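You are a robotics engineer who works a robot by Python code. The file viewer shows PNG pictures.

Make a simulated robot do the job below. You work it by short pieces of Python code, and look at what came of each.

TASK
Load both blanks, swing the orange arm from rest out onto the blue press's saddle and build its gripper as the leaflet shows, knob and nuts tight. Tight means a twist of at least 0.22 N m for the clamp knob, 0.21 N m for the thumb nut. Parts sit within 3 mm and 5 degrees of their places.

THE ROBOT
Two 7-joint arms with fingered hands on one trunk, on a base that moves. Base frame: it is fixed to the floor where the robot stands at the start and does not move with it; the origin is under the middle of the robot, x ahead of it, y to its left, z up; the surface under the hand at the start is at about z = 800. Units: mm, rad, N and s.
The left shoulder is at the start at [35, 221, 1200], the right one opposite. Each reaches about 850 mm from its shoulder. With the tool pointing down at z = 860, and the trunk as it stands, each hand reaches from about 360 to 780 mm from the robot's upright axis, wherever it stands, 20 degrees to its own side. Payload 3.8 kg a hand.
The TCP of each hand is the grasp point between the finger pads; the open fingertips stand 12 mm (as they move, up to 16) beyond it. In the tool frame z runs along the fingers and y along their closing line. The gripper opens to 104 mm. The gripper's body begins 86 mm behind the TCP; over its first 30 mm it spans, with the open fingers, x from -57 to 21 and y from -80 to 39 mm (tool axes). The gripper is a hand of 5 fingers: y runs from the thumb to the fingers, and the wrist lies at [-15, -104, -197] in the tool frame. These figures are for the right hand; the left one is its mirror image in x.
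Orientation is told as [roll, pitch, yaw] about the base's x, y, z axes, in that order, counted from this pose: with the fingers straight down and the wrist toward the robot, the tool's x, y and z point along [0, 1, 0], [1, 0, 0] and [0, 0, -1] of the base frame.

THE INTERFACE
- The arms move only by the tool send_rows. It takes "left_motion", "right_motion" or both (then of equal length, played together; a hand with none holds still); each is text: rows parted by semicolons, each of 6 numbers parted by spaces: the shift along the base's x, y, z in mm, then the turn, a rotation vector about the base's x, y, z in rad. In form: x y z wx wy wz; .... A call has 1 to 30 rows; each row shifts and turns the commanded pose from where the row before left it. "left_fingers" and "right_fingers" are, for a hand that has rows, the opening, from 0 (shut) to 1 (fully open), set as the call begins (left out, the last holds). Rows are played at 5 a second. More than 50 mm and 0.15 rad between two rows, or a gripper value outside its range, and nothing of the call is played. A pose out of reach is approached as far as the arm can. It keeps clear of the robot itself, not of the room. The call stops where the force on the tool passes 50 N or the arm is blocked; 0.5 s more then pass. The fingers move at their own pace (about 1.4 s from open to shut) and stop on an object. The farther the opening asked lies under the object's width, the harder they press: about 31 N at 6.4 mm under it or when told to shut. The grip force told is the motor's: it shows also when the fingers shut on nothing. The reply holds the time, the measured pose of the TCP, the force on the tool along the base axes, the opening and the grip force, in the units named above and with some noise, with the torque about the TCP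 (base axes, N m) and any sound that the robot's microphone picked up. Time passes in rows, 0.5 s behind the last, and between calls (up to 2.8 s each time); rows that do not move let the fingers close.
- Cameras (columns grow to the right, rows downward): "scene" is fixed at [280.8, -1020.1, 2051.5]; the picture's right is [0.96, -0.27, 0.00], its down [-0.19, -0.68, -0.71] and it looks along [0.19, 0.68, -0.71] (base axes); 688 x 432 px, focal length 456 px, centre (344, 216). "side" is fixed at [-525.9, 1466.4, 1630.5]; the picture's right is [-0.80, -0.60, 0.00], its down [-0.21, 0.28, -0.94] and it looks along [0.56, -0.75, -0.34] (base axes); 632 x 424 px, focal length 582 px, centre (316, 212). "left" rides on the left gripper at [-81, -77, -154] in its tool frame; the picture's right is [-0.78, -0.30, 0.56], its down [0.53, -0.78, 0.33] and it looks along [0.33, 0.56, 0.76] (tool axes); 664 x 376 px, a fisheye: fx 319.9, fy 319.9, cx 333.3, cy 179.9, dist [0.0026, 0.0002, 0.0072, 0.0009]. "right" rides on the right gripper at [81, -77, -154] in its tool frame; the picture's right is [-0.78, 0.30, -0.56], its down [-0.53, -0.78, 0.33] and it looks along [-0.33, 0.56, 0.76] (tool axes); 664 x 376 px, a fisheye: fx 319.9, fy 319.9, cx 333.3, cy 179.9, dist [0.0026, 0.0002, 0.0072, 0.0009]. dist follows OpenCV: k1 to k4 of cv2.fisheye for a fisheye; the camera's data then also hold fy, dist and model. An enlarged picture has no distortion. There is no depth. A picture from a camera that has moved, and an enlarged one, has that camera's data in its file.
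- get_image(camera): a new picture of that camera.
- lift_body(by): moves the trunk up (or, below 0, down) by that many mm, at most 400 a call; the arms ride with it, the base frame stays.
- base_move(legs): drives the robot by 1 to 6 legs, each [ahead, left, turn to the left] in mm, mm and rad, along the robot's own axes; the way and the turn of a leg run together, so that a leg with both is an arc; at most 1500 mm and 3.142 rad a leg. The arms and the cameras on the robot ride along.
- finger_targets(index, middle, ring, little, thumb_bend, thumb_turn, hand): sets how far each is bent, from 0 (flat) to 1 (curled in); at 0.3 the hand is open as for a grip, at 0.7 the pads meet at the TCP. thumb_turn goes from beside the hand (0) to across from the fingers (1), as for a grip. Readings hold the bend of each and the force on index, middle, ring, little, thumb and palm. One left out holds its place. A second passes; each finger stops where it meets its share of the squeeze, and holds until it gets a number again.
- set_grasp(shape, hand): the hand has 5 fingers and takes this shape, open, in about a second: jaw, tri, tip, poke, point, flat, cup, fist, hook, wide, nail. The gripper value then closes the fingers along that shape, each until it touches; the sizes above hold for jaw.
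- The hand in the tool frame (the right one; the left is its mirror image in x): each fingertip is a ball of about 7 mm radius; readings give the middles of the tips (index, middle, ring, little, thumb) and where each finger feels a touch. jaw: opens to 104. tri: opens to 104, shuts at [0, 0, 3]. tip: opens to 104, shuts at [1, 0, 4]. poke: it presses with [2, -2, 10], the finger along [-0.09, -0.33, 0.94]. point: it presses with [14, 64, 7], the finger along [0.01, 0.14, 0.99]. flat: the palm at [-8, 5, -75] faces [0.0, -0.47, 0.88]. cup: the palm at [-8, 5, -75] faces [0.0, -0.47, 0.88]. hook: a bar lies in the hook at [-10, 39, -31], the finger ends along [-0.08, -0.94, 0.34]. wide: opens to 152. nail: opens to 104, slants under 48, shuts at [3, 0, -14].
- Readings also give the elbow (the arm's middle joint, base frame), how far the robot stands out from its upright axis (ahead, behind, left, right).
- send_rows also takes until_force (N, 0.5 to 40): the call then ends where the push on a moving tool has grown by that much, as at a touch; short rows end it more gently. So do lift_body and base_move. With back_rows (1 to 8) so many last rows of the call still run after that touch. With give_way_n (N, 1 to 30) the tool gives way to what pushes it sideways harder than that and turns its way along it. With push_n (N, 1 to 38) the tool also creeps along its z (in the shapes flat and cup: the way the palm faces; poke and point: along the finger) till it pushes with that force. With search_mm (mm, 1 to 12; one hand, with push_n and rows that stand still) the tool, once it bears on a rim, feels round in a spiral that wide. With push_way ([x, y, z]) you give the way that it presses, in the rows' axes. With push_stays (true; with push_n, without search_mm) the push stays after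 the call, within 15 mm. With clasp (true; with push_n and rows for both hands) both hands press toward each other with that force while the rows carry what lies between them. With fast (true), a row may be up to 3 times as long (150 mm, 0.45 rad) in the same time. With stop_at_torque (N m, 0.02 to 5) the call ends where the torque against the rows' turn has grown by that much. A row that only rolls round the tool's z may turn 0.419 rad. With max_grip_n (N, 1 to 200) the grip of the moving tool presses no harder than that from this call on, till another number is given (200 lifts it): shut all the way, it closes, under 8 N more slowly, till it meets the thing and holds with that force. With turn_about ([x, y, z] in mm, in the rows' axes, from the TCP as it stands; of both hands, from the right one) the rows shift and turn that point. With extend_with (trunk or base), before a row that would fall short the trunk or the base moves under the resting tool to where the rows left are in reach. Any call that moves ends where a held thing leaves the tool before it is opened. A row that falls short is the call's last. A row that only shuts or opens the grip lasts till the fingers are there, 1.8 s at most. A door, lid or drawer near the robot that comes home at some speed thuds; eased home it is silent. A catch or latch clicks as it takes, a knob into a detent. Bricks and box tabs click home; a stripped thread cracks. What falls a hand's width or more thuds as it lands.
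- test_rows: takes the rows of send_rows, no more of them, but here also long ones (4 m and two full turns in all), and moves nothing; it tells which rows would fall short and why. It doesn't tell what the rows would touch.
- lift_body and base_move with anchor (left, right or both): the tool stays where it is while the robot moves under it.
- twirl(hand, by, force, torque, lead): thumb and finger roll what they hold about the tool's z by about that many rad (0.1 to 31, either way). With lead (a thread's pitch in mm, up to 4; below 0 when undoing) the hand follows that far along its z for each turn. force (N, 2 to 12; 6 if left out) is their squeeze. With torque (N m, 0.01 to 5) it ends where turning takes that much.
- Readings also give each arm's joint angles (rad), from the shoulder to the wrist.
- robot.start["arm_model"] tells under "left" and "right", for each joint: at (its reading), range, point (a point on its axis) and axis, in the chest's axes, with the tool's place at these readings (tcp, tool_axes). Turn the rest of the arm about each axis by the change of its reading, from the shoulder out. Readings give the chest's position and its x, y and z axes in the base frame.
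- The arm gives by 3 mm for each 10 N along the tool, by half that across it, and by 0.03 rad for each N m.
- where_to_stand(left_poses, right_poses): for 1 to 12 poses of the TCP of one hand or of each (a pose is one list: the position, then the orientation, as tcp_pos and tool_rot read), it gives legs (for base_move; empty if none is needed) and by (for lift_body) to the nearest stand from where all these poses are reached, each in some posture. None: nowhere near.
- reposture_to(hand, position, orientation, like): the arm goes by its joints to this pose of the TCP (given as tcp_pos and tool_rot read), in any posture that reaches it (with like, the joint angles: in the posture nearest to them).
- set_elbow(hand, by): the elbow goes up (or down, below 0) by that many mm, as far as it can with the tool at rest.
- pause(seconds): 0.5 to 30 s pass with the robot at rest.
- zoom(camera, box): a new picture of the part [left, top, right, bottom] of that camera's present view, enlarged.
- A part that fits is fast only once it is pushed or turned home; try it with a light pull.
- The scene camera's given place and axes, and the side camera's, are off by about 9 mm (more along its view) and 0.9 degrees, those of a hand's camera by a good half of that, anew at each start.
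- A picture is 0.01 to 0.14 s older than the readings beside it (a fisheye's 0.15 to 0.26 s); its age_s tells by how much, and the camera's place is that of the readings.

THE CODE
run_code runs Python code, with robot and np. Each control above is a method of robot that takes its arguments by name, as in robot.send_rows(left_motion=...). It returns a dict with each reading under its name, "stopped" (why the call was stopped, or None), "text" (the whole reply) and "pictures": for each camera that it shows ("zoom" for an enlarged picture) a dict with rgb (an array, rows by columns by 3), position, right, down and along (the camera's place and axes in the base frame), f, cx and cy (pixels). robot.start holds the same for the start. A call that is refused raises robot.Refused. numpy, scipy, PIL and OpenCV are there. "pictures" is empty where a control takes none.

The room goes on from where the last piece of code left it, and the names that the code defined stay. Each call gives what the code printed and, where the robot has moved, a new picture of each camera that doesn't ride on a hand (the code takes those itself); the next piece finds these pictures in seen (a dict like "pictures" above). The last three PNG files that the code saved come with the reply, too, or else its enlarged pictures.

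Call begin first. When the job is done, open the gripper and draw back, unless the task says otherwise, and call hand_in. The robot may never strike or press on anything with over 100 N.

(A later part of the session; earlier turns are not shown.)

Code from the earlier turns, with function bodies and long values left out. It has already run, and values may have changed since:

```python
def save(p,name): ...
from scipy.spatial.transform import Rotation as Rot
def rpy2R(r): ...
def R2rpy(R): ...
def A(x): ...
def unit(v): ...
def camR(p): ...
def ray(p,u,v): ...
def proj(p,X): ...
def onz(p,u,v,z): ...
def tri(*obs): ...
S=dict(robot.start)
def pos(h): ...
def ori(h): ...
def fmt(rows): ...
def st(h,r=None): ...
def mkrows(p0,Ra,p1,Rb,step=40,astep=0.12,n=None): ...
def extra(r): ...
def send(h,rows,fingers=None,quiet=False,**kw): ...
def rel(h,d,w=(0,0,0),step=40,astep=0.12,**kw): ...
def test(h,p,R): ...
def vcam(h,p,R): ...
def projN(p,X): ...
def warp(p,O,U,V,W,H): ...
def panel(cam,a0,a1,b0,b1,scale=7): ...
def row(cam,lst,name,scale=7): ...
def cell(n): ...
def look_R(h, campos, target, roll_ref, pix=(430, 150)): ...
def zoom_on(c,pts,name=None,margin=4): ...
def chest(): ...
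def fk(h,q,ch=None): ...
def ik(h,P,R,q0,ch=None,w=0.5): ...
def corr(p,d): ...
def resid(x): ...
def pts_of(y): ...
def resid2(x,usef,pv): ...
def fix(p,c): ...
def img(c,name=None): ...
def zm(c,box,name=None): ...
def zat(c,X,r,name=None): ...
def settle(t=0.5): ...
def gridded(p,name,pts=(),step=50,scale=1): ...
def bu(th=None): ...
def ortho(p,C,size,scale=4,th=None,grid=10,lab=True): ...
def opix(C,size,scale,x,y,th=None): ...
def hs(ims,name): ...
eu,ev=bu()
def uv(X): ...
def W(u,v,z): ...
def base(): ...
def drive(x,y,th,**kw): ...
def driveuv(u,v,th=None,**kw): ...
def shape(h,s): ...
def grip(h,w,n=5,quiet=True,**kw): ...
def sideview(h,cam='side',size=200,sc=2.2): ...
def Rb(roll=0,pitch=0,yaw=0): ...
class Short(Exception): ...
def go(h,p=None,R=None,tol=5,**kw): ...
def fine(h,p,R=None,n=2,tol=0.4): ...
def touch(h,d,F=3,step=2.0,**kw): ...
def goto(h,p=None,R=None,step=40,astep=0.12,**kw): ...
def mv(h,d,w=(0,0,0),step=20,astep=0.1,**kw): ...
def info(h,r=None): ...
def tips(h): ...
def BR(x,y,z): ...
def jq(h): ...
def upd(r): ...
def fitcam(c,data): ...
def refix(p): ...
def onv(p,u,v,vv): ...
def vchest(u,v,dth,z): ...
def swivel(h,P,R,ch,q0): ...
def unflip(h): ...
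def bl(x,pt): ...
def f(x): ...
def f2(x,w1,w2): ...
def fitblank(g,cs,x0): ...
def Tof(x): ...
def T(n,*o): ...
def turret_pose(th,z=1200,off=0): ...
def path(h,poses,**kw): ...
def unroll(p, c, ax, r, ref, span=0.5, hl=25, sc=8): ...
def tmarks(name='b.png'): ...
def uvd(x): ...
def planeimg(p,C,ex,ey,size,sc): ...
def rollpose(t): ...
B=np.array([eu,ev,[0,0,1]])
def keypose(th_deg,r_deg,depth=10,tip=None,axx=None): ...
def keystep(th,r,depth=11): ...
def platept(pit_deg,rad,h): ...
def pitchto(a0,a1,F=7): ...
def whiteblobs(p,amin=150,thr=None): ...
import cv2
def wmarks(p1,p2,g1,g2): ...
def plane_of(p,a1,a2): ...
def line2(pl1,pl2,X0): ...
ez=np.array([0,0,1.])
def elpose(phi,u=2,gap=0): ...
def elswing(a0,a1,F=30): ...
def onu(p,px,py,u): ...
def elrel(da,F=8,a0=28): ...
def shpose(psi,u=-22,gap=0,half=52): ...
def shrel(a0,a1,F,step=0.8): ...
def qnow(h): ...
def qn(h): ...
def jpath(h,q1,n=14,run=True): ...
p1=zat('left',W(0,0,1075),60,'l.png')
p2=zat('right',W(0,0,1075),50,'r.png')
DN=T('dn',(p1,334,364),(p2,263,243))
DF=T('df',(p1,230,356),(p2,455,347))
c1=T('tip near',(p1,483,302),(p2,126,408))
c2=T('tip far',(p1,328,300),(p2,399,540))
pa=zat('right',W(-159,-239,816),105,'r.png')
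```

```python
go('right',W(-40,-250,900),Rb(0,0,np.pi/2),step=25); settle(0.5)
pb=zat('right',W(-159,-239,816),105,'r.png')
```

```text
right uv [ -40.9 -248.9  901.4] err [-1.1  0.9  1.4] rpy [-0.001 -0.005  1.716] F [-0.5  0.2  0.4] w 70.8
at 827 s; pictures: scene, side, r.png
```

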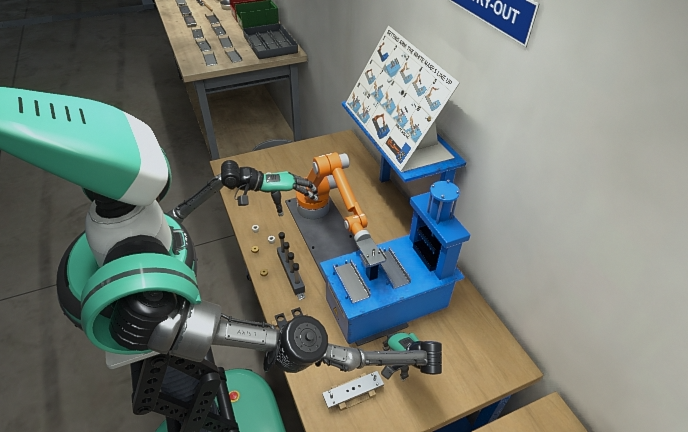

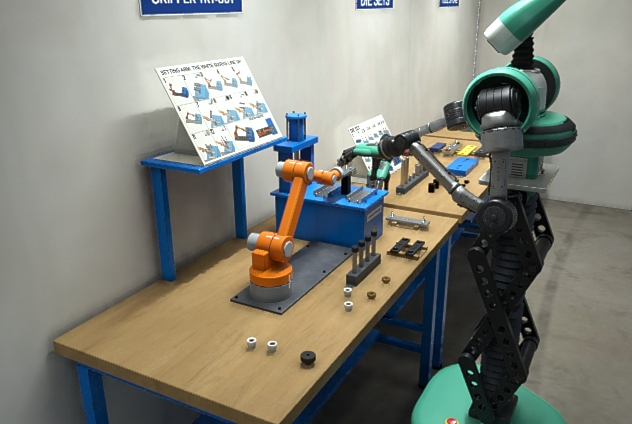

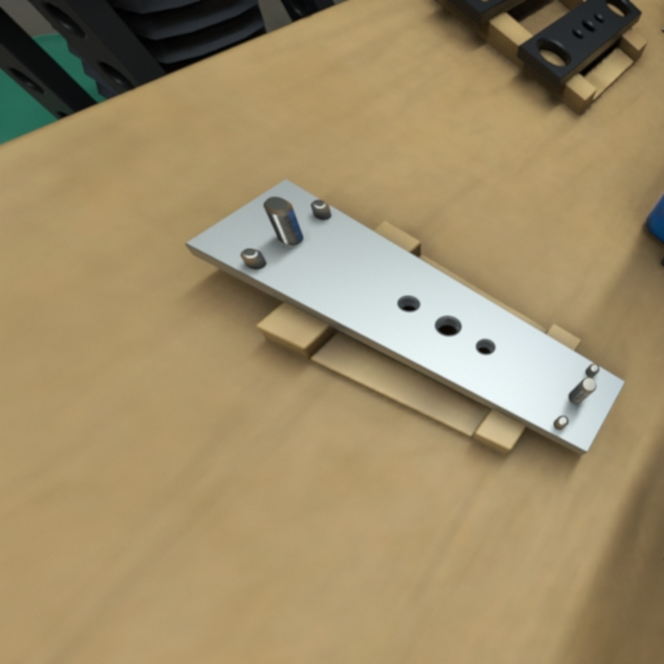

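```python
h0=T('h0',(pa,393.3,271.7),(pb,448.2,325.7)); h1=T('h1',(pa,351,248.5),(pb,408.6,303.3)); h2=T('h2',(pa,433,294.4),(pb,485.8,346.3))
k1=T('corner near left',(pa,215,102),(pb,286,179)); k2=T('corner near right',(pa,139,207),(pb,185,245)); k3=T('corner far left',(pa,580,321),(pb,624,382))
s1=T('stud near',(pa,247,159),(pb,276,204)); s2=T('stud far',(pa,565,344),(pb,589,384))
T('dow nl',(pa,259,136),(pb,318,204)); T('dow nr',(pa,207,213),(pb,249,253)); T('dow fl',(pa,552,311),(pb,594,368)); T('dow fr',(pa,528,387),(pb,562,421))
T('batten near corner',(pa,195,297),(pb,257,325)); T('batten near corner2',(pa,243,318),(pb,306,349)); T('corner bottom',(pa,138,215),(pb,190,252))
print('len',np.linalg.norm(k3-k1),'wid',np.linalg.norm(k2-k1),'dir',B@unit(k3-k1),B@unit(s2-s1),np.linalg.norm(s2-s1))
```

```text
h0 [-160.8 -237.8  831.7] [0.6, 0.6]
h1 [-178.5 -237.8  831.4] [0.5, 0.5]
h2 [-143.3 -237.7  831.7] [0.5, 0.5]
corner near left [-243.5 -216.6  830.9] [0.7, 0.7]
corner near right [-243.6 -259.3  829.8] [0.7, 0.7]
corner far left [ -78.6 -216.7  831.2] [0.8, 0.8]
stud near [-225.7 -237.7  853.6] [0.7, 0.7]
stud far [ -96.6 -237.7  854.4] [0.4, 0.4]
dow nl [-225.7 -222.3  838.3] [0.7, 0.7]
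dow nr [-226.1 -253.2  837.4] [0.6, 0.6]
dow fl [ -96.7 -222.1  838.2] [0.5, 0.5]
dow fr [ -96.8 -253.4  838.4] [0.7, 0.7]
batten near corner [-214.  -271.9  818. ] [0.5, 0.5]
batten near corner2 [-197.  -271.1  816.5] [0.1, 0.1]
corner bottom [-242.6 -260.3  826.6] [0.2, 0.2]
len 164.88905630029453 wid 42.70694961145911 dir [ 1.    -0.     0.001] [ 1.    -0.     0.006] 129.08372188579597
at 827 s; pictures: none, as the robot has not moved
```

```python
for z in (824,827,830):
    for p_,pts in ((pa,[(351,248.5),(433,294.4),(393.3,271.7),(215,102),(139,207),(580,321)]),(pb,[(408.6,303.3),(485.8,346.3),(448.2,325.7),(286,179),(185,245),(624,382)])):
        X=[onz(p_,*q,z) for q in pts]
        print(z,'holes',np.linalg.norm(X[0]-X[1]).round(2),'c',uv(X[2]).round(1),'w',np.linalg.norm(X[3]-X[4]).round(1),'l',np.linalg.norm(X[3]-X[5]).round(1))
```

```text
824 holes 36.37 c [-158.4 -234.3  824. ] w 44.3 l 169.8
824 holes 36.34 c [-162.2 -235.7  824. ] w 44.2 l 169.9
827 holes 35.95 c [-159.3 -235.4  827. ] w 43.8 l 167.9
827 holes 35.86 c [-161.6 -236.8  827. ] w 43.6 l 167.6
830 holes 35.53 c [-160.2 -236.5  830. ] w 43.3 l 165.9
830 holes 35.38 c [-161.1 -237.9  830. ] w 43.1 l 165.4
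at 827 s; pictures: none, as the robot has not moved
```

```python
RX=Rb(0,0,np.pi/2)
grip('right',62,n=3)
go('right',W(-163,-235,880),RX,step=25)
go('right',W(-163,-235,848),RX,step=10); fine('right',W(-163,-235,848),RX)
touch('right',[0,0,-20.5],F=3,step=3); settle(0.5); fine('right',W(-163,-235,827.5),RX); tips('right')
pa=zat('right',W(-160,-236,826),70,'r.png'); ps=zat('scene',W(-160,-236,830),110,'s.png')
```

```text
right uv [-164.5 -233.7  879.6] err [-1.7  1.  -0.4] rpy [ 0.    -0.001  1.708] F [-0.5  0.1  0.1] w 62.4  
right uv [-161.6 -235.9  847.9] err [ 1.5 -0.7 -0.1] rpy [ 0.001 -0.003  1.708] F [ 0.3 -0.3  0. ] w 62.4  
right fine uv [-163.  -235.4  848. ] err [ 0.  -0.4  0. ] [ 0.001  0.001 -0.003]
right touch uv [-163.4 -234.8  828.5] F [ 0.5 -0.6  0.1] M [ 0.    0.02 -0.02] ff [0.0, 0.0, 0.0, 0.0, 0.0, 0.0] None 
right fine uv [-162.6 -235.2  828.2] err [ 0.4 -0.2  0.7] [-0.     0.002  0.004]
  tips [[5.6, 37.8, 3.9], [-10.3, 37.6, 4.0], [-26.9, 39.6, 0.3], [-40.9, 37.0, -11.4], [0.0, -37.8, 3.4]] touch None
at 836 s; pictures: scene, side, r.png, s.png
```

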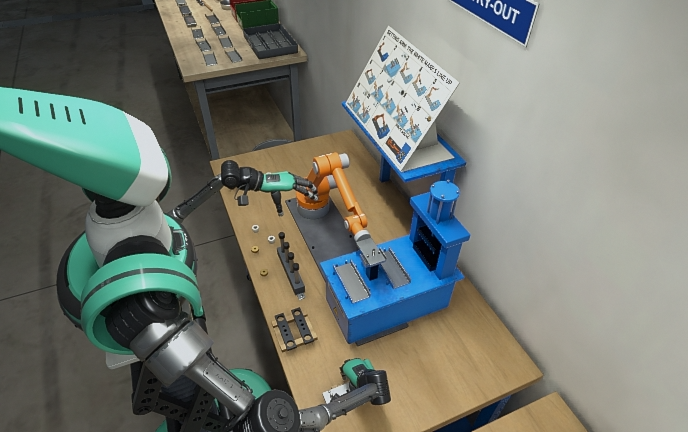

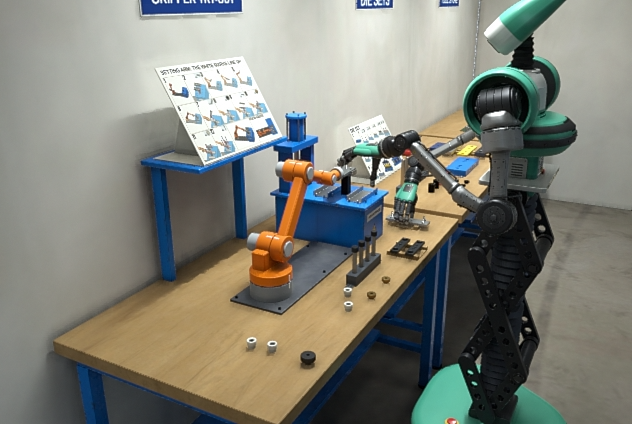

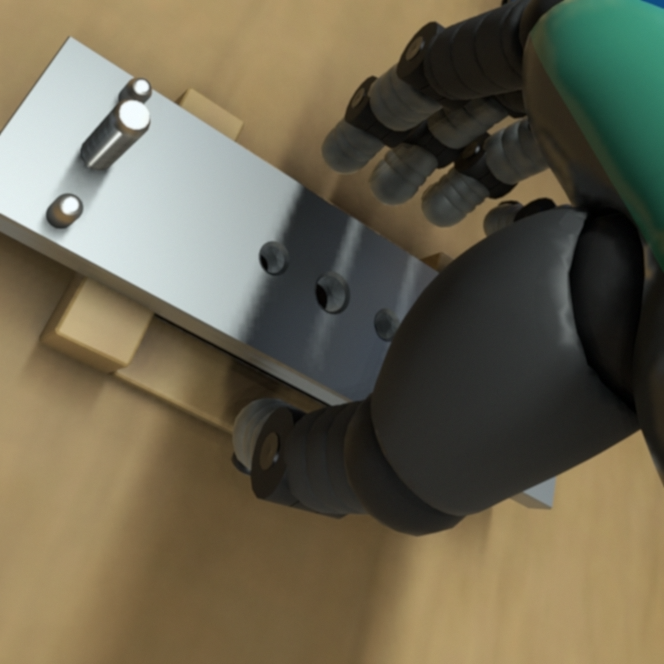

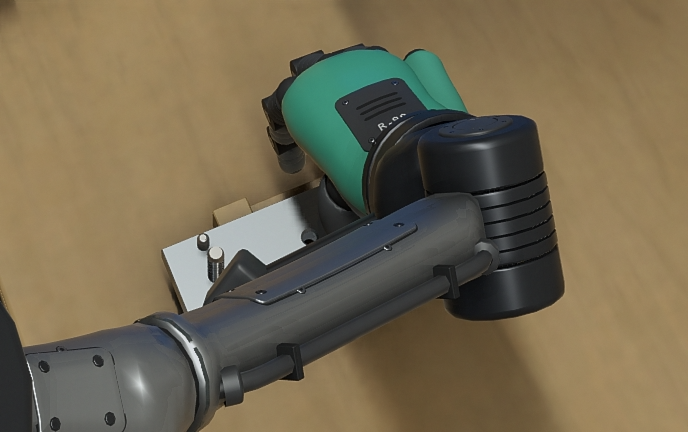

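```python
from scipy.optimize import least_squares
def pnp(obs,C0,R0,flat=False):
    # obs: list of (picture, model point, px, py); returns centre, R
    def f(x):
        R=(Rot.from_rotvec([0,0,x[5]] if flat else x[3:6]).as_matrix())@R0
        return np.concatenate([proj(p,C0+x[:3]+R@A(m,dtype=float))-A([a_,b_]) for p,m,a_,b_ in obs]+[1e-3*x[3:5]])
    s=least_squares(f,np.zeros(6)); x=s.x; R=(Rot.from_rotvec([0,0,x[5]] if flat else x[3:6]).as_matrix())@R0
    return C0+x[:3],R,np.round(s.fun[:-2],1)
A=np.array if not callable(A) else A
RB0=B.T
obs=[(pa,(0,0,0),332.5,293),(pa,(-18,0,0),273.5,258.5),(pa,(-84,22,0),70,37),(pa,(-66,0,24),134,115),(pa,(-66,16,8),141,87),(pa,(-66,-16,8),71,205),(pa,(84,-22,0),554,477)]
for fl in (True,False):
    C_,R_,res=pnp(obs[:-1],W(-160,-236,826.5),RB0,fl); print(uv(C_).round(1),np.degrees(B@Rot.from_matrix(R_@RB0.T).as_rotvec()).round(2),res)
```

```text
Traceback (most recent call last):
  File "code169", line 13, in <module>
    C_,R_,res=pnp(obs[:-1],W(-160,-236,826.5),RB0,fl); print(uv(C_).round(1),np.degrees(B@Rot.from_matrix(R_@RB0.T).as_rotvec()).round(2),res)
              ~~~^^^^^^^^^^^^^^^^^^^^^^^^^^^^^^^^^^^^
  File "code169", line 7, in pnp
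    s=least_squares(f,np.zeros(6)); x=s.x; R=(Rot.from_rotvec([0,0,x[5]] if flat else x[3:6]).as_matrix())@R0
  File "code169", line 6, in f
    return np.concatenate([proj(p,C0+x[:3]+R@A(m,dtype=float))-A([a_,b_]) for p,m,a_,b_ in obs]+[1e-3*x[3:5]])
                                             ~^^^^^^^^^^^^^^^
TypeError: A() got an unexpected keyword argument 'dtype'
at 836 s; pictures: none, as the robot has not moved
```

```python
def pnp(obs,C0,R0,flat=False):
    def rot(x): return (Rot.from_rotvec([0,0,x[5]] if flat else x[3:6]).as_matrix())@R0
    def f(x):
        R=rot(x)
        return np.concatenate([proj(p,C0+x[:3]+R@A(m))-A([a_,b_]) for p,m,a_,b_ in obs]+[1e-3*x[3:5]])
    s=least_squares(f,np.zeros(6)); x=s.x
    return C0+x[:3],rot(x),np.round(s.fun[:-2],1)
def showpose(C_,R_,res=None,R0=None):
    R0=RB0 if R0 is None else R0
    print(uv(C_).round(1),'deg',np.degrees(B@Rot.from_matrix(R_@R0.T).as_rotvec()).round(2),'' if res is None else res)
for fl in (True,False):
    C_,R_,res=pnp(obs[:-1],W(-160,-236,826.5),RB0,fl); showpose(C_,R_,res)
print(proj(pa,C_+R_@A([84,-22,0])))
```

```text
[-159.9 -235.2  824.6] deg [0.   0.   0.59] [-0.3 -0.7  0.2 -0.3  1.6 -0.8 -0.5  1.   0.2 -0.8 -1.   1.2]
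[-160.  -235.4  824.7] deg [-1.16  0.01  0.64] [-0.3 -0.3  0.2  0.1  0.6  0.3  0.3 -0.4 -0.3 -0.5 -0.5  0.7]
[551.642 506.845]
at 836 s; pictures: none, as the robot has not moved
```

```python
fine('right',W(-162.6,-234.3,825.5),RX,n=3)
grip('right',30,n=8,max_grip_n=22); info('right'); tips('right')
mv('right',[0,0,25],step=6); tips('right')
pa=zat('right',pos('right'),70,'r.png')
```

```text
right fine uv [-162.  -234.1  825.9] err [0.6 0.3 0.4] [0.003 0.003 0.004]
right uv [-161.  -234.8  825.6] rpy [ 0.003 -0.003  1.715] F [ 0.2 -0.6 -0.3] M [ 0.   -0.01  0.01] w 34.3 g 21.7 ff [10.8, 6.5, 2.1, 0.0, 19.7, 0.0] 
  tips [[5.9, 25.3, 3.9], [-11.2, 25.5, 3.9], [-28.0, 25.2, 0.3], [-43.3, 20.9, -12.2], [0.9, -28.2, 3.7]] touch [[5.6, 21.3, 4.0], [-10.9, 20.0, 4.6], [-27.6, 19.7, 0.0], None, [0.6, -23.2, 3.4]]
right uv [-161.2 -235.6  849.4] rpy [ 0.003 -0.001  1.715] F [-0.09 -0.34 -2.39] M [-0.01  0.03  0.  ] w 33.9 g 21.0 ff [10.8, 7.0, 2.2, 0.0, 20.1, 0.0] 
  tips [[5.9, 25.3, 3.9], [-11.2, 25.5, 3.9], [-27.2, 25.2, -1.0], [-43.3, 20.9, -12.2], [0.1, -27.6, 2.8]] touch [[6.3, 20.2, 4.0], [-10.4, 20.5, 4.2], [-26.9, 19.7, -0.3], None, [0.5, -22.7, 3.6]]
at 842 s; pictures: scene, side, r.png
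```

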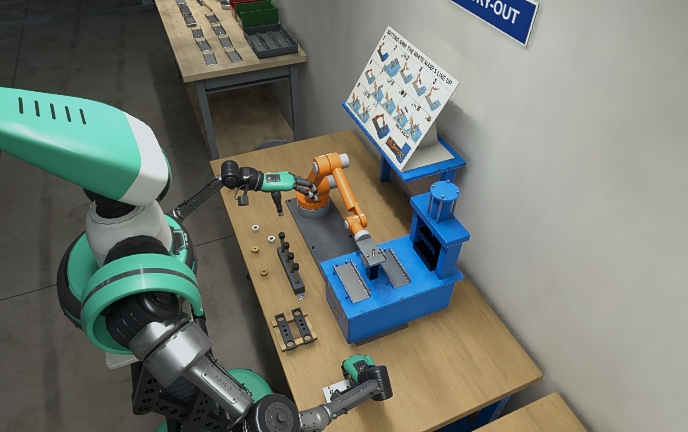

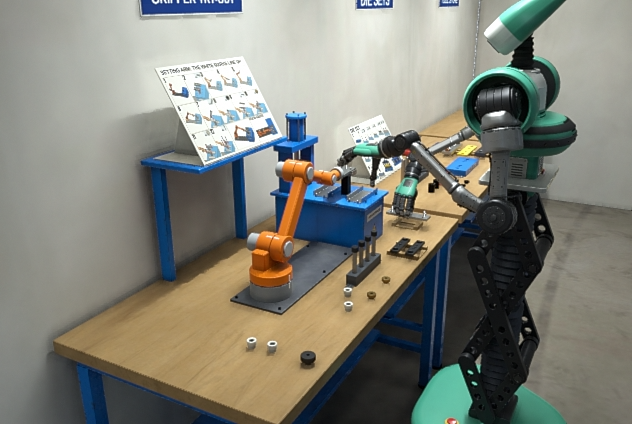

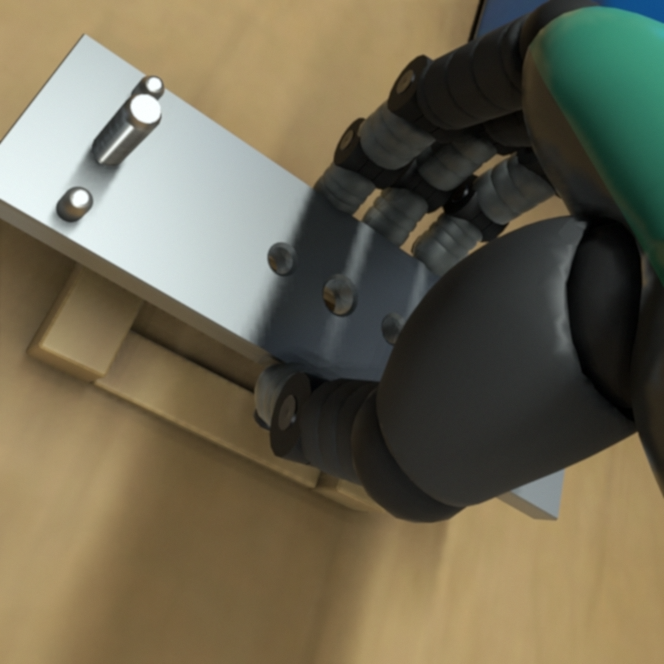

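```python
go('right',W(-130,-225,1120),RX,step=35)
go('right',W(-3.5,1,1120),RX,step=30); settle(0.5); tips('right')
pa=zat('right',pos('right')-10*ez-20*eu,75,'r.png'); pb=zat('left',pos('right')-20*ez,100,'l.png')
```

```text
right uv [-139.1 -228.8 1022.1] err [ -8.5  -5.1 -97.9] rpy [-0.009  0.003  1.713] F [-1.1  0.1 -0.4] w 29.1 heard: thud | stopped in row 7 (right hand): the held thing left the tool; the commanded pose is now the measured one stopped in row 7 (right hand): the held thing left the tool; the commanded pose is now the measured one
Traceback (most recent call last):
  File "code172", line 1, in <module>
    go('right',W(-130,-225,1120),RX,step=35)
    ~~^^^^^^^^^^^^^^^^^^^^^^^^^^^^^^^^^^^^^^
  File "code43", line 11, in go
    if (r['stopped'] and 'until_force' not in kw) or (not r['stopped'] and (e>=tol or a>=0.04)): raise Short('not reached')
                                                                                                 ^^^^^^^^^^^^^^^^^^^^^^^^^^
Short: not reached
at 844 s; pictures: scene, side
```

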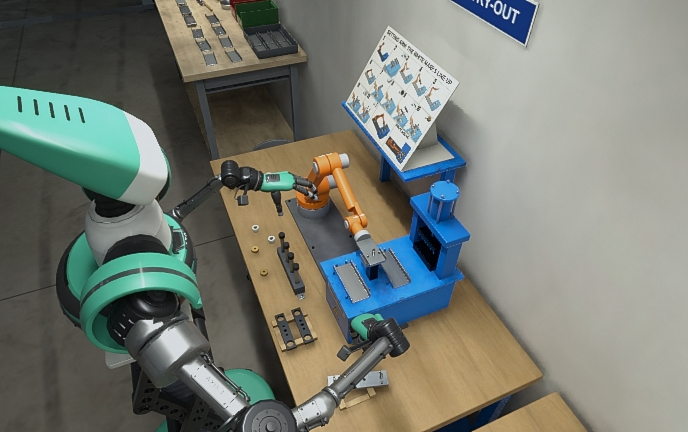

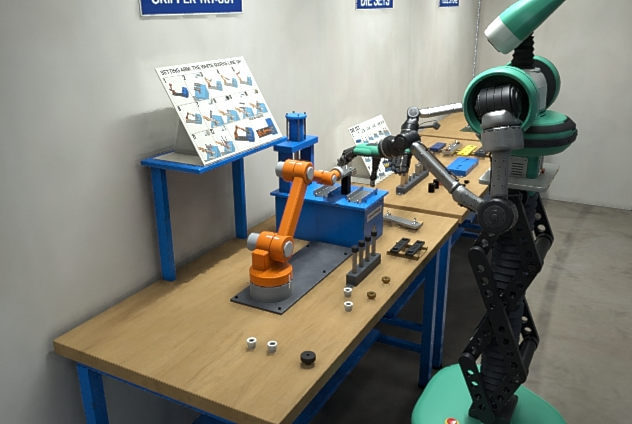

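```python
paH=pa
grip('right',62,n=3)
go('right',W(-120,-260,930),RX,step=25); settle(0.5)
pa=zat('right',W(-150,-215,820),115,'r.png'); ps=zat('side',W(-150,-215,820),120,'s.png')
obs=[(paH,(0,0,0),339.5,294),(paH,(-18,0,0),282,259),(paH,(-84,22,0),84,34),(paH,(-66,0,24),145.5,108),(paH,(-66,16,8),153,84),(paH,(-66,-16,8),79,196),(paH,(84,-22,0),557,518)]
C_,R_,res=pnp(obs,W(-160,-236,850),RB0); showpose(C_,R_,res)
```

```text
right uv [-118.2 -260.4  929.7] err [ 1.8 -0.1 -0.3] rpy [-0.003  0.002  1.715] F [-0.2  0.7 -0.2] w 59.2  
[-159.9 -234.9  849.4] deg [-1.34 -0.2  -1.04] [-0.1  0.9 -0.5 -0.2  0.7  0.1 -0.6 -1.  -0.3 -0.8  0.7  1.2  0.  -0.3]
at 847 s; pictures: scene, side, r.png, s.png
```

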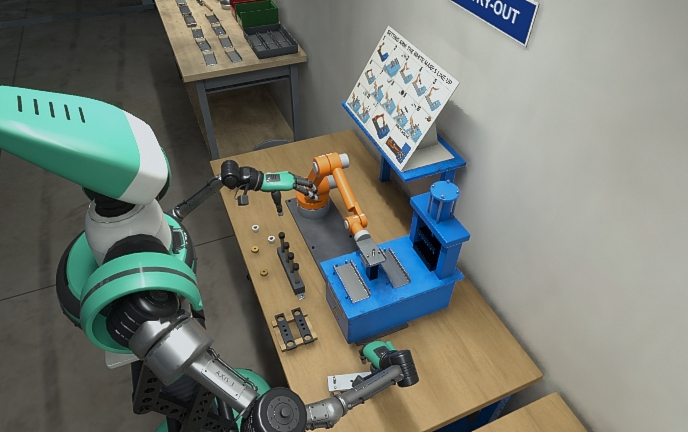

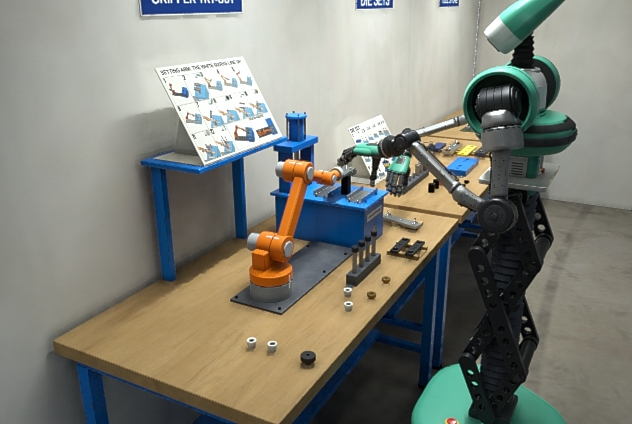

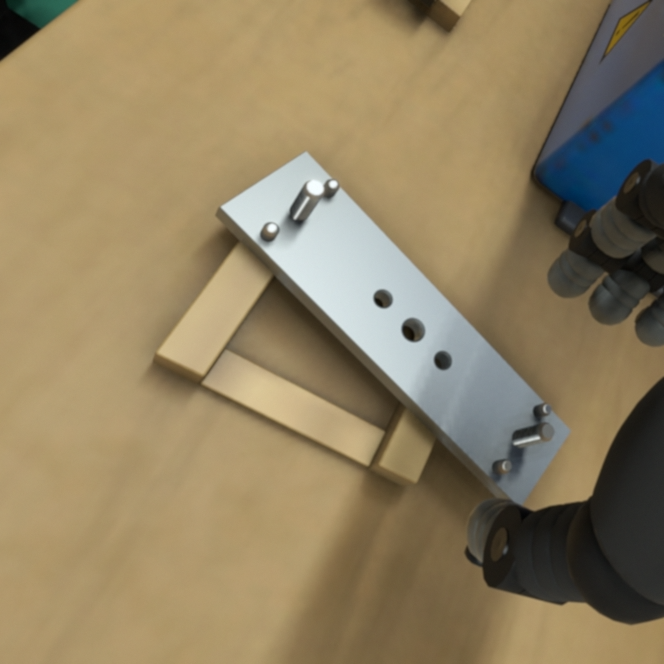

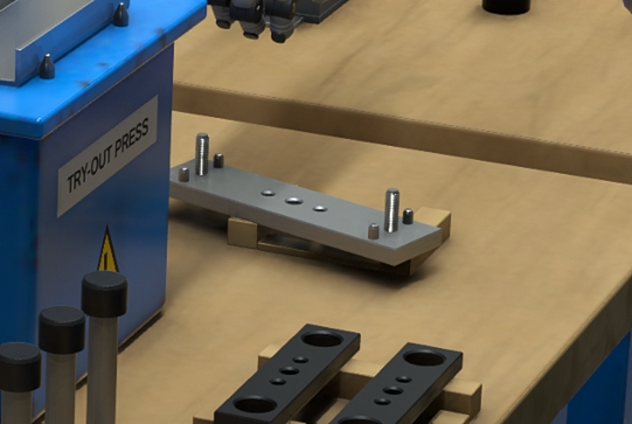

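```python
obs=[(pa,(0,0,0),413,329),(pa,(-18,0,0),382.5,298.5),(pa,(18,0,0),443,360),(pa,(-84,22,0),307,152),(pa,(-84,-22,0),221,206),(pa,(84,22,0),570,429),(pa,(-66,0,24),314,188),(pa,(66,0,24),546,432),(pa,(-66,16,8),333,184),(pa,(-66,-16,8),271,228),(pa,(66,16,8),546,409),(pa,(66,-16,8),505,466)]
CB,RBar,res=pnp(obs,W(-140,-215,825),RB0); showpose(CB,RBar,res)
for t_ in (8,10,12): print(t_,proj(pa,CB+RBar@A([-84,-22,-t_])))
ps=zat('side',CB+RBar@A([-60,10,-5]),45,'s.png')
pz=zat('right',CB+RBar@A([-70,-22,-5]),40,'r.png')
for t_ in (0,8,10,12): print(t_,proj(pz,CB+RBar@A([-84,-22,-t_])),proj(ps,CB+RBar@A([-84,22,-t_])))
```

```text
[-138.  -217.9  824.8] deg [  0.79  -0.25 -16.46] [-0.7  0.6 -0.2 -0.  -1.3  0.1  1.  -0.7 -0.8  2.3 -0.1  0.3  0.1 -0.3  0.3 -0.3  0.4 -0.8  0.7 -0.9  0.4 -0.1  0.1 -0.3]
8 [217.223 216.212]
10 [216.495 218.137]
12 [215.775 220.04 ]
0 [291.063 247.251] [369.369 230.275]
8 [282.615 269.593] [367.444 261.649]
10 [280.566 275.01 ] [366.963 269.48 ]
12 [278.542 280.363] [366.483 277.307]
at 847 s; pictures: s.png, r.png
```

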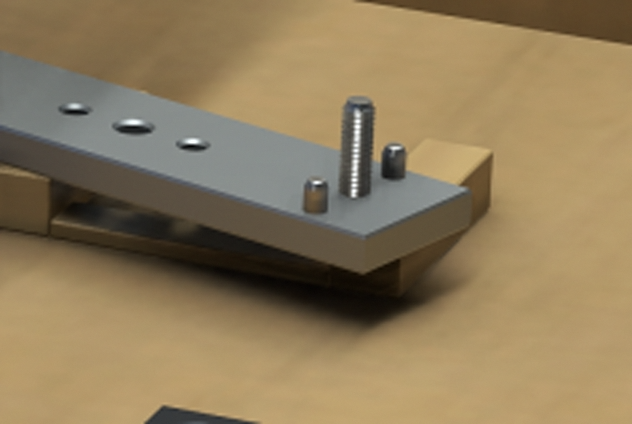

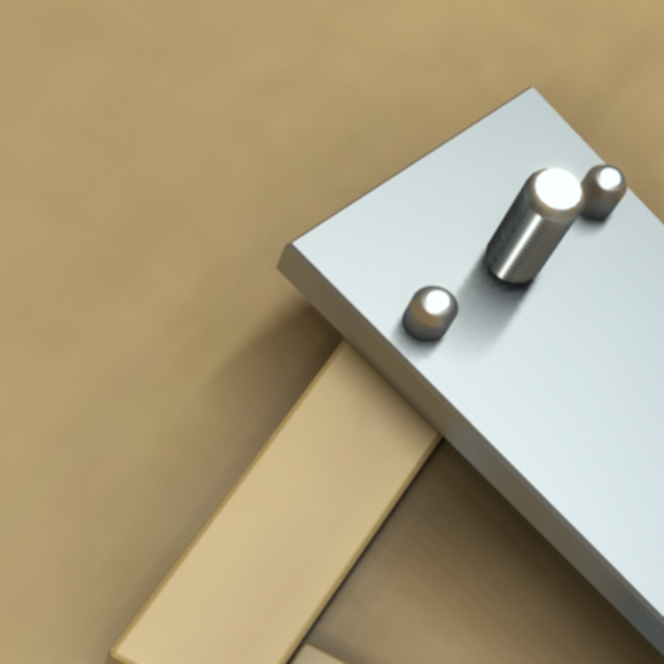

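```python
yawb=np.radians(-16.5); RG=Rb(0,0,np.pi/2+yawb)
PG=CB+RG@A([5.5,1.2,0]); PG[2]=821
grip('right',60,n=3)
go('right',PG+40*ez,RG,step=15); fine('right',PG+22*ez,RG)
touch('right',[0,0,-22],F=3,step=3); settle(0.5); fine('right',PG,RG,n=2); info('right'); tips('right')
```

```text
right uv [-146.6 -216.9  860.8] err [-3.4 -2.1 -0.2] rpy [ 0.004 -0.003  1.419] F [ 0.1  0.1 -0.7] w 59.8  
right fine uv [-142.  -216.3  843.6] err [ 1.1 -0.9  0.6] [0.003 0.004 0.006]
right touch uv [-143.  -215.8  819.5] F [-0.3  0.6 -0.5] M [-0.01  0.   -0.01] ff [0.0, 0.1, 0.0, 0.0, 0.0, 0.0] None 
right fine uv [-143.7 -214.9  821.7] err [-0.8  0.3  0.7] [ 0.003  0.005 -0.007]
right uv [-143.7 -214.9  821.7] rpy [ 0.005 -0.002  1.416] F [ 0.1 -0.2  0.3] M [-0.02  0.    0.01] w 59.8 g 0.1 ff [0.0, 0.0, 0.0, 0.1, 0.1, 0.0] 
  tips [[5.3, 36.5, 3.7], [-10.7, 37.5, 3.9], [-27.5, 37.1, 0.3], [-42.4, 39.4, -11.6], [0.1, -37.5, 3.0]] touch None
at 855 s; pictures: scene, side
```

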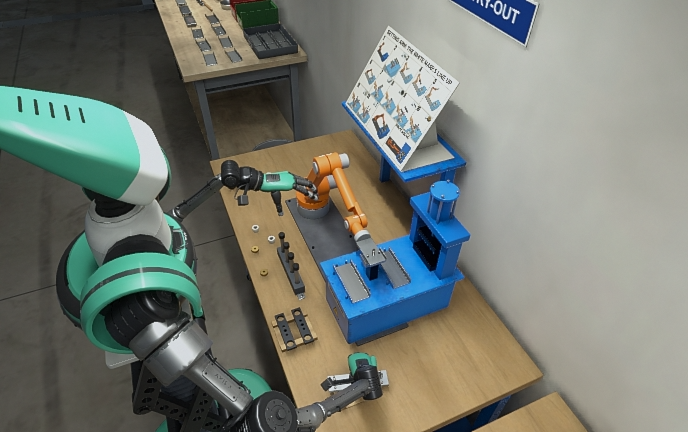

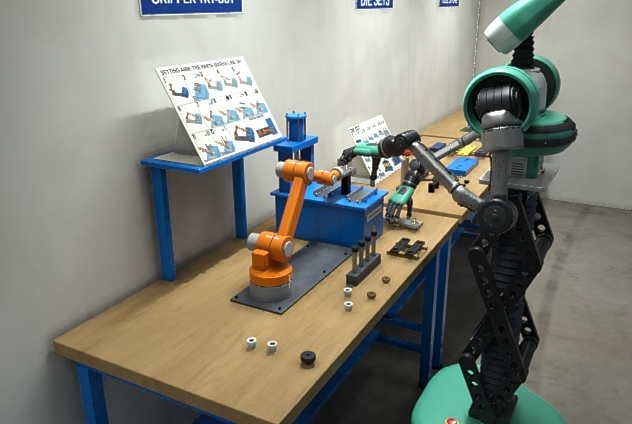

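```python
if max(S['right_finger forces'])<1.5:
    grip('right',30,n=8,max_grip_n=22); info('right'); tips('right')
    mv('right',[0,0,7],step=3); tips('right')
    BOXR=[255,165,425,335]
    q1_=zm('right',BOXR)
    for i in range(3):
        settle(2); info('right'); tips('right')
    q2_=zm('right',BOXR); hs([q1_['rgb'],q2_['rgb']],'a.png')
```

```text
right uv [-143.7 -214.9  821.7] rpy [ 0.005 -0.002  1.416] F [0.4 1.  0.4] M [0.03 0.01 0.01] w 36.5 g 22.5 ff [12.0, 5.8, 2.7, 0.0, 19.7, 0.0] 
  tips [[6.5, 26.9, 3.5], [-10.9, 26.5, 3.8], [-28.4, 26.3, 0.0], [-42.4, 22.6, -12.1], [1.0, -25.9, 3.1]] touch [[6.7, 23.2, 4.6], [-11.0, 22.1, 3.6], [-27.1, 20.4, 0.2], None, [0.7, -21.4, 2.6]]
right uv [-142.2 -214.4  828.6] rpy [ 0.005 -0.001  1.416] F [ 0.03 -0.13 -2.23] M [-0.01  0.    0.05] w 35.9 g 22.2 ff [11.4, 5.7, 3.8, 0.0, 20.9, 0.0] 
  tips [[6.5, 26.9, 3.5], [-10.9, 26.5, 3.8], [-27.1, 26.0, -0.3], [-42.4, 22.6, -12.1], [0.5, -27.7, 2.7]] touch [[6.2, 22.4, 3.7], [-10.9, 21.9, 3.8], [-26.7, 22.4, -0.5], None, [0.0, -22.5, 2.6]]
right uv [-142.3 -214.2  828.5] rpy [ 0.005 -0.002  1.416] F [ 0.   0.3 -2. ] M [ 0.07  0.   -0.01] w 35.6 g 21.8 ff [11.4, 5.8, 3.4, 0.0, 20.7, 0.0] 
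  tips [[6.5, 26.9, 3.5], [-10.9, 26.5, 3.8], [-27.1, 26.0, -0.3], [-42.4, 22.6, -12.1], [-0.1, -25.8, 2.7]] touch [[5.9, 21.8, 3.8], [-10.6, 21.8, 5.2], [-27.3, 22.7, -0.2], None, [0.1, -21.9, 3.1]]
right uv [-142.3 -214.2  828.5] rpy [ 0.005 -0.002  1.416] F [-0.3 -0.1 -2.1] M [0.   0.02 0.02] w 35.6 g 22.0 ff [11.4, 5.8, 3.3, 0.0, 20.6, 0.0] 
  tips [[6.5, 26.9, 3.5], [-10.9, 26.5, 3.8], [-27.1, 26.0, -0.3], [-42.4, 22.6, -12.1], [-0.1, -25.8, 2.7]] touch [[6.2, 21.7, 4.8], [-10.7, 21.3, 3.6], [-27.0, 22.1, 0.2], None, [0.2, -22.1, 2.4]]
right uv [-142.3 -214.2  828.5] rpy [ 0.005 -0.002  1.416] F [ 0.3  0.  -3.2] M [-0.01 -0.01 -0.01] w 35.6 g 21.6 ff [11.3, 5.8, 3.4, 0.0, 20.6, 0.1] 
  tips [[6.5, 26.9, 3.5], [-10.9, 26.5, 3.8], [-27.1, 26.0, -0.3], [-42.4, 22.6, -12.1], [-0.1, -25.8, 2.7]] touch [[6.1, 22.6, 3.7], [-11.5, 22.2, 4.1], [-27.2, 22.0, 0.0], None, [0.1, -22.7, 3.0]]
at 864 s; pictures: scene, side, a.png
```

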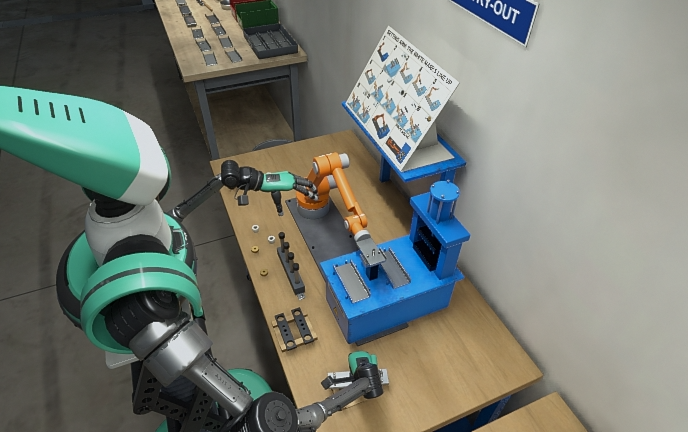

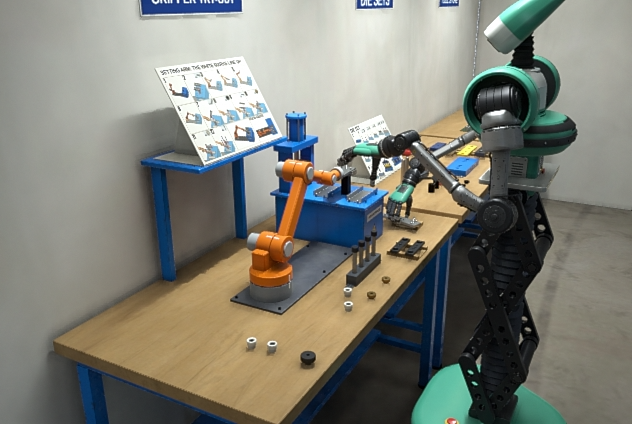

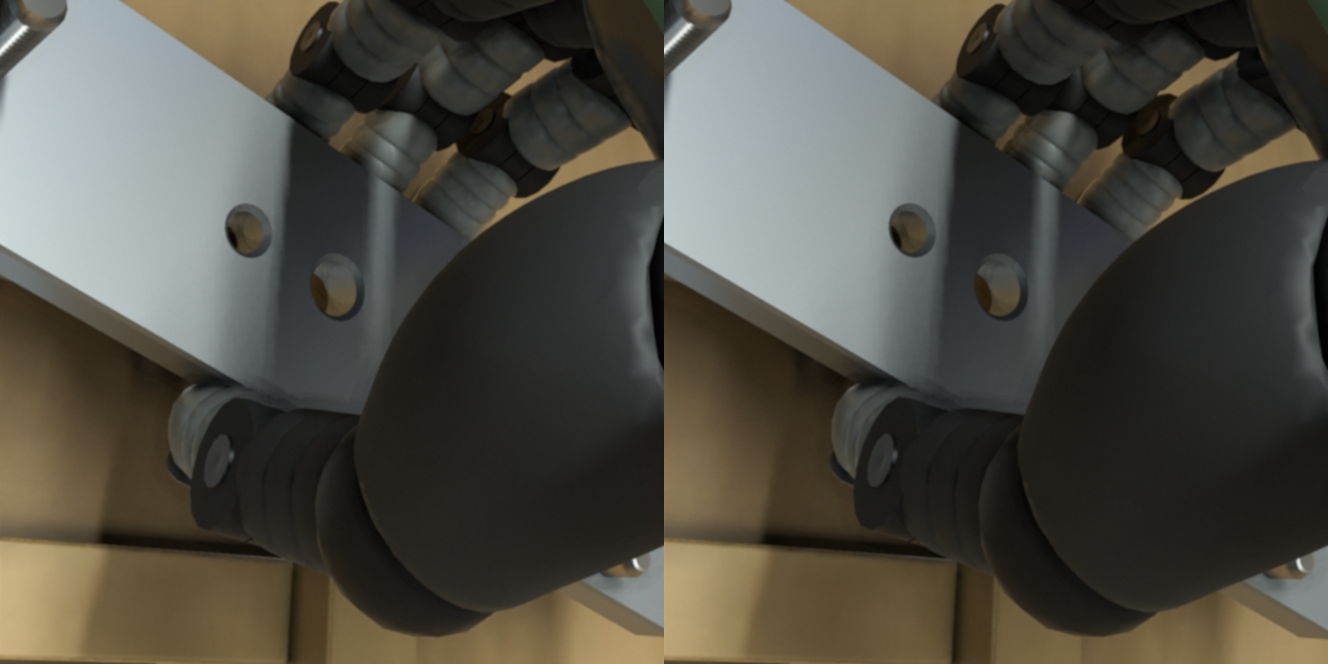

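```python
def edges(p): 
    g=cv2.GaussianBlur(p['rgb'].astype(np.float32).mean(2),(0,0),1.5); g=np.log(g+10)
    return np.hypot(cv2.Sobel(g,cv2.CV_32F,1,0),cv2.Sobel(g,cv2.CV_32F,0,1))
def track(ref,cur,pts,r=34,s=40):
    e0,e1=edges(ref),edges(cur); out=[]
    for x,y in pts:
        x=int(x);y=int(y); t_=e0[y-r:y+r,x-r:x+r]; y0=max(0,y-r-s); x0=max(0,x-r-s); w_=e1[y0:y+r+s,x0:x+r+s]
        m=cv2.matchTemplate(w_,t_,cv2.TM_CCOEFF_NORMED); _,mx,_,l=cv2.minMaxLoc(m); out.append((l[0]+x0+r-x,l[1]+y0+r-y,round(mx,2)))
    return out
REF=q2_; HP=[(248,231),(337,287)]
def chk(h='right',box=None):
    c=zm(h,box or BOXR); t_=track(REF,c,HP); print('   shift',t_,'ff',S[h+'_finger forces'],'w',S[h+'_width']); return c,max(max(abs(a_),abs(b_)) for a_,b_,_ in t_)
for d_,st_ in ((15,5),(25,8),(40,10)):
    mv('right',[0,0,d_],step=st_); c,m=chk()
    if m>7: break
hs([REF['rgb'],c['rgb']],'a.png')
```

```text
right uv [-142.4 -215.5  843.5] rpy [ 0.005 -0.002  1.416] F [-0.1   0.11 -2.13] M [ 0.    0.04 -0.02] w 35.6 g 21.9 ff [11.4, 5.8, 3.3, 0.0, 20.7, 0.0] 
   shift [(-1, 0, 0.83), (0, 0, 0.87)] ff [11.4, 5.8, 3.3, 0.0, 20.7, 0.0] w 35.6
right uv [-142.3 -214.8  867.3] rpy [ 0.005 -0.001  1.416] F [-0.15  0.06 -1.91] M [0.03 0.   0.  ] w 36.0 g 21.7 ff [12.5, 5.8, 2.7, 0.0, 21.0, 0.0] 
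   shift [(-2, 0, 0.72), (-2, 1, 0.84)] ff [12.5, 5.8, 2.7, 0.0, 21.0, 0.0] w 36.0
right uv [-144.1 -214.7  907.7] rpy [ 0.005 -0.002  1.416] F [ 0.05 -0.25 -2.12] M [-0.01  0.01 -0.02] w 36.0 g 22.4 ff [12.4, 5.7, 2.7, 0.0, 21.1, 0.0] 
   shift [(-2, 0, 0.68), (-2, 1, 0.86)] ff [12.4, 5.7, 2.7, 0.0, 21.1, 0.0] w 36.0
at 869 s; pictures: scene, side, a.png
```

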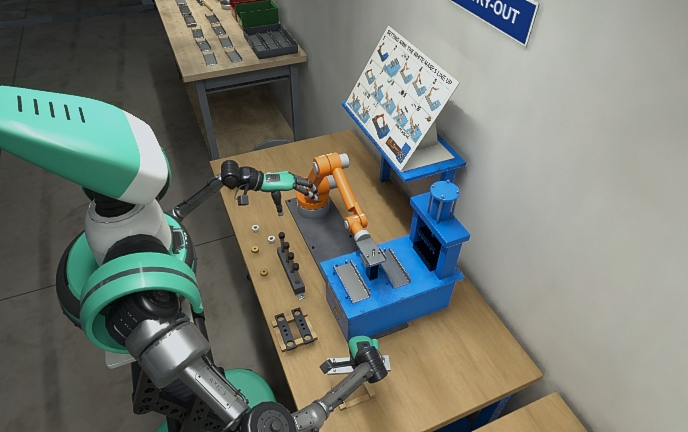

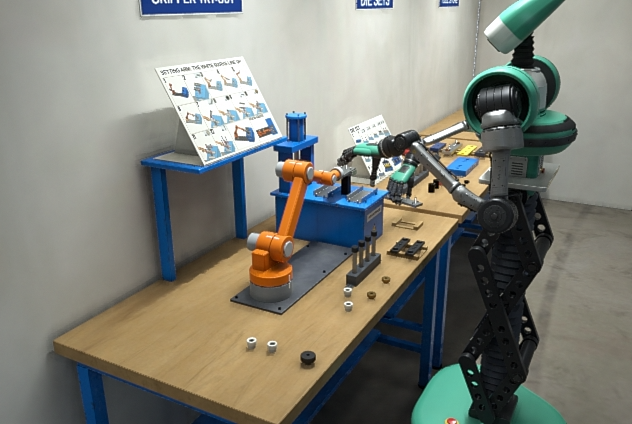

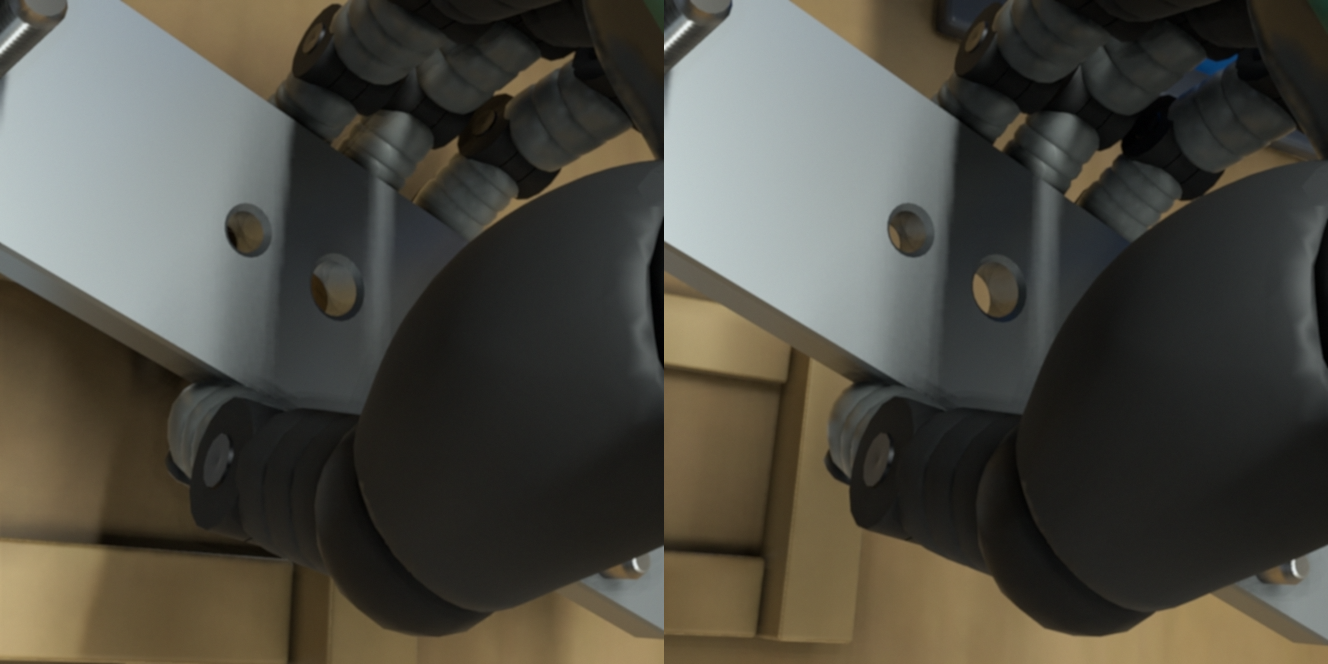

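```python
legs=[(W(-125,-205,1010),RG),(W(-95,-170,1105),Rb(0,0,np.pi/2-0.2)),(W(-50,-85,1118),Rb(0,0,np.pi/2-0.1)),(W(-7,0,1116),RX)]
for P_,R_ in legs:
    go('right',P_,R_,step=12); c,m=chk()
    if m>9: break
settle(0.5)
pa=zat('right',pos('right')-10*ez-20*eu,75,'r.png'); pb=zat('left',pos('right')-20*ez,100,'l.png')
```

```text
right uv [-125.1 -205.8 1010.3] err [-0.  -0.8  0.3] rpy [0.005 0.006 1.425] F [ 0.8 -0.5 -2.9] w 36.3  
   shift [(-1, 2, 0.68), (-1, 2, 0.85)] ff [12.0, 5.9, 2.9, 0.1, 20.8, 0.0] w 36.3
right uv [ -93.3 -169.3 1104. ] err [ 1.5  0.9 -1. ] rpy [-0.002  0.001  1.511] F [ 0.8  0.  -3.4] w 36.3  
   shift [(-1, 2, 0.72), (-1, 2, 0.83)] ff [12.1, 5.7, 2.9, 0.1, 20.9, 0.1] w 36.3
right uv [ -52.3  -84.1 1120.1] err [-2.4  0.5  2.1] rpy [-0.005  0.001  1.617] F [ 0.  -0.9 -2.3] w 36.3  
   shift [(-1, 2, 0.78), (-1, 2, 0.7)] ff [12.2, 5.7, 2.9, 0.1, 20.8, 0.1] w 36.3
right uv [  -4.8    0.3 1114.2] err [ 2.1  0.6 -1.8] rpy [-0.004 -0.001  1.702] F [-0.2  0.2 -3.1] w 36.3  
   shift [(-1, 2, 0.65), (0, 2, 0.67)] ff [12.2, 5.7, 2.8, 0.1, 20.8, 0.1] w 36.3
at 879 s; pictures: scene, side, r.png, l.png
```

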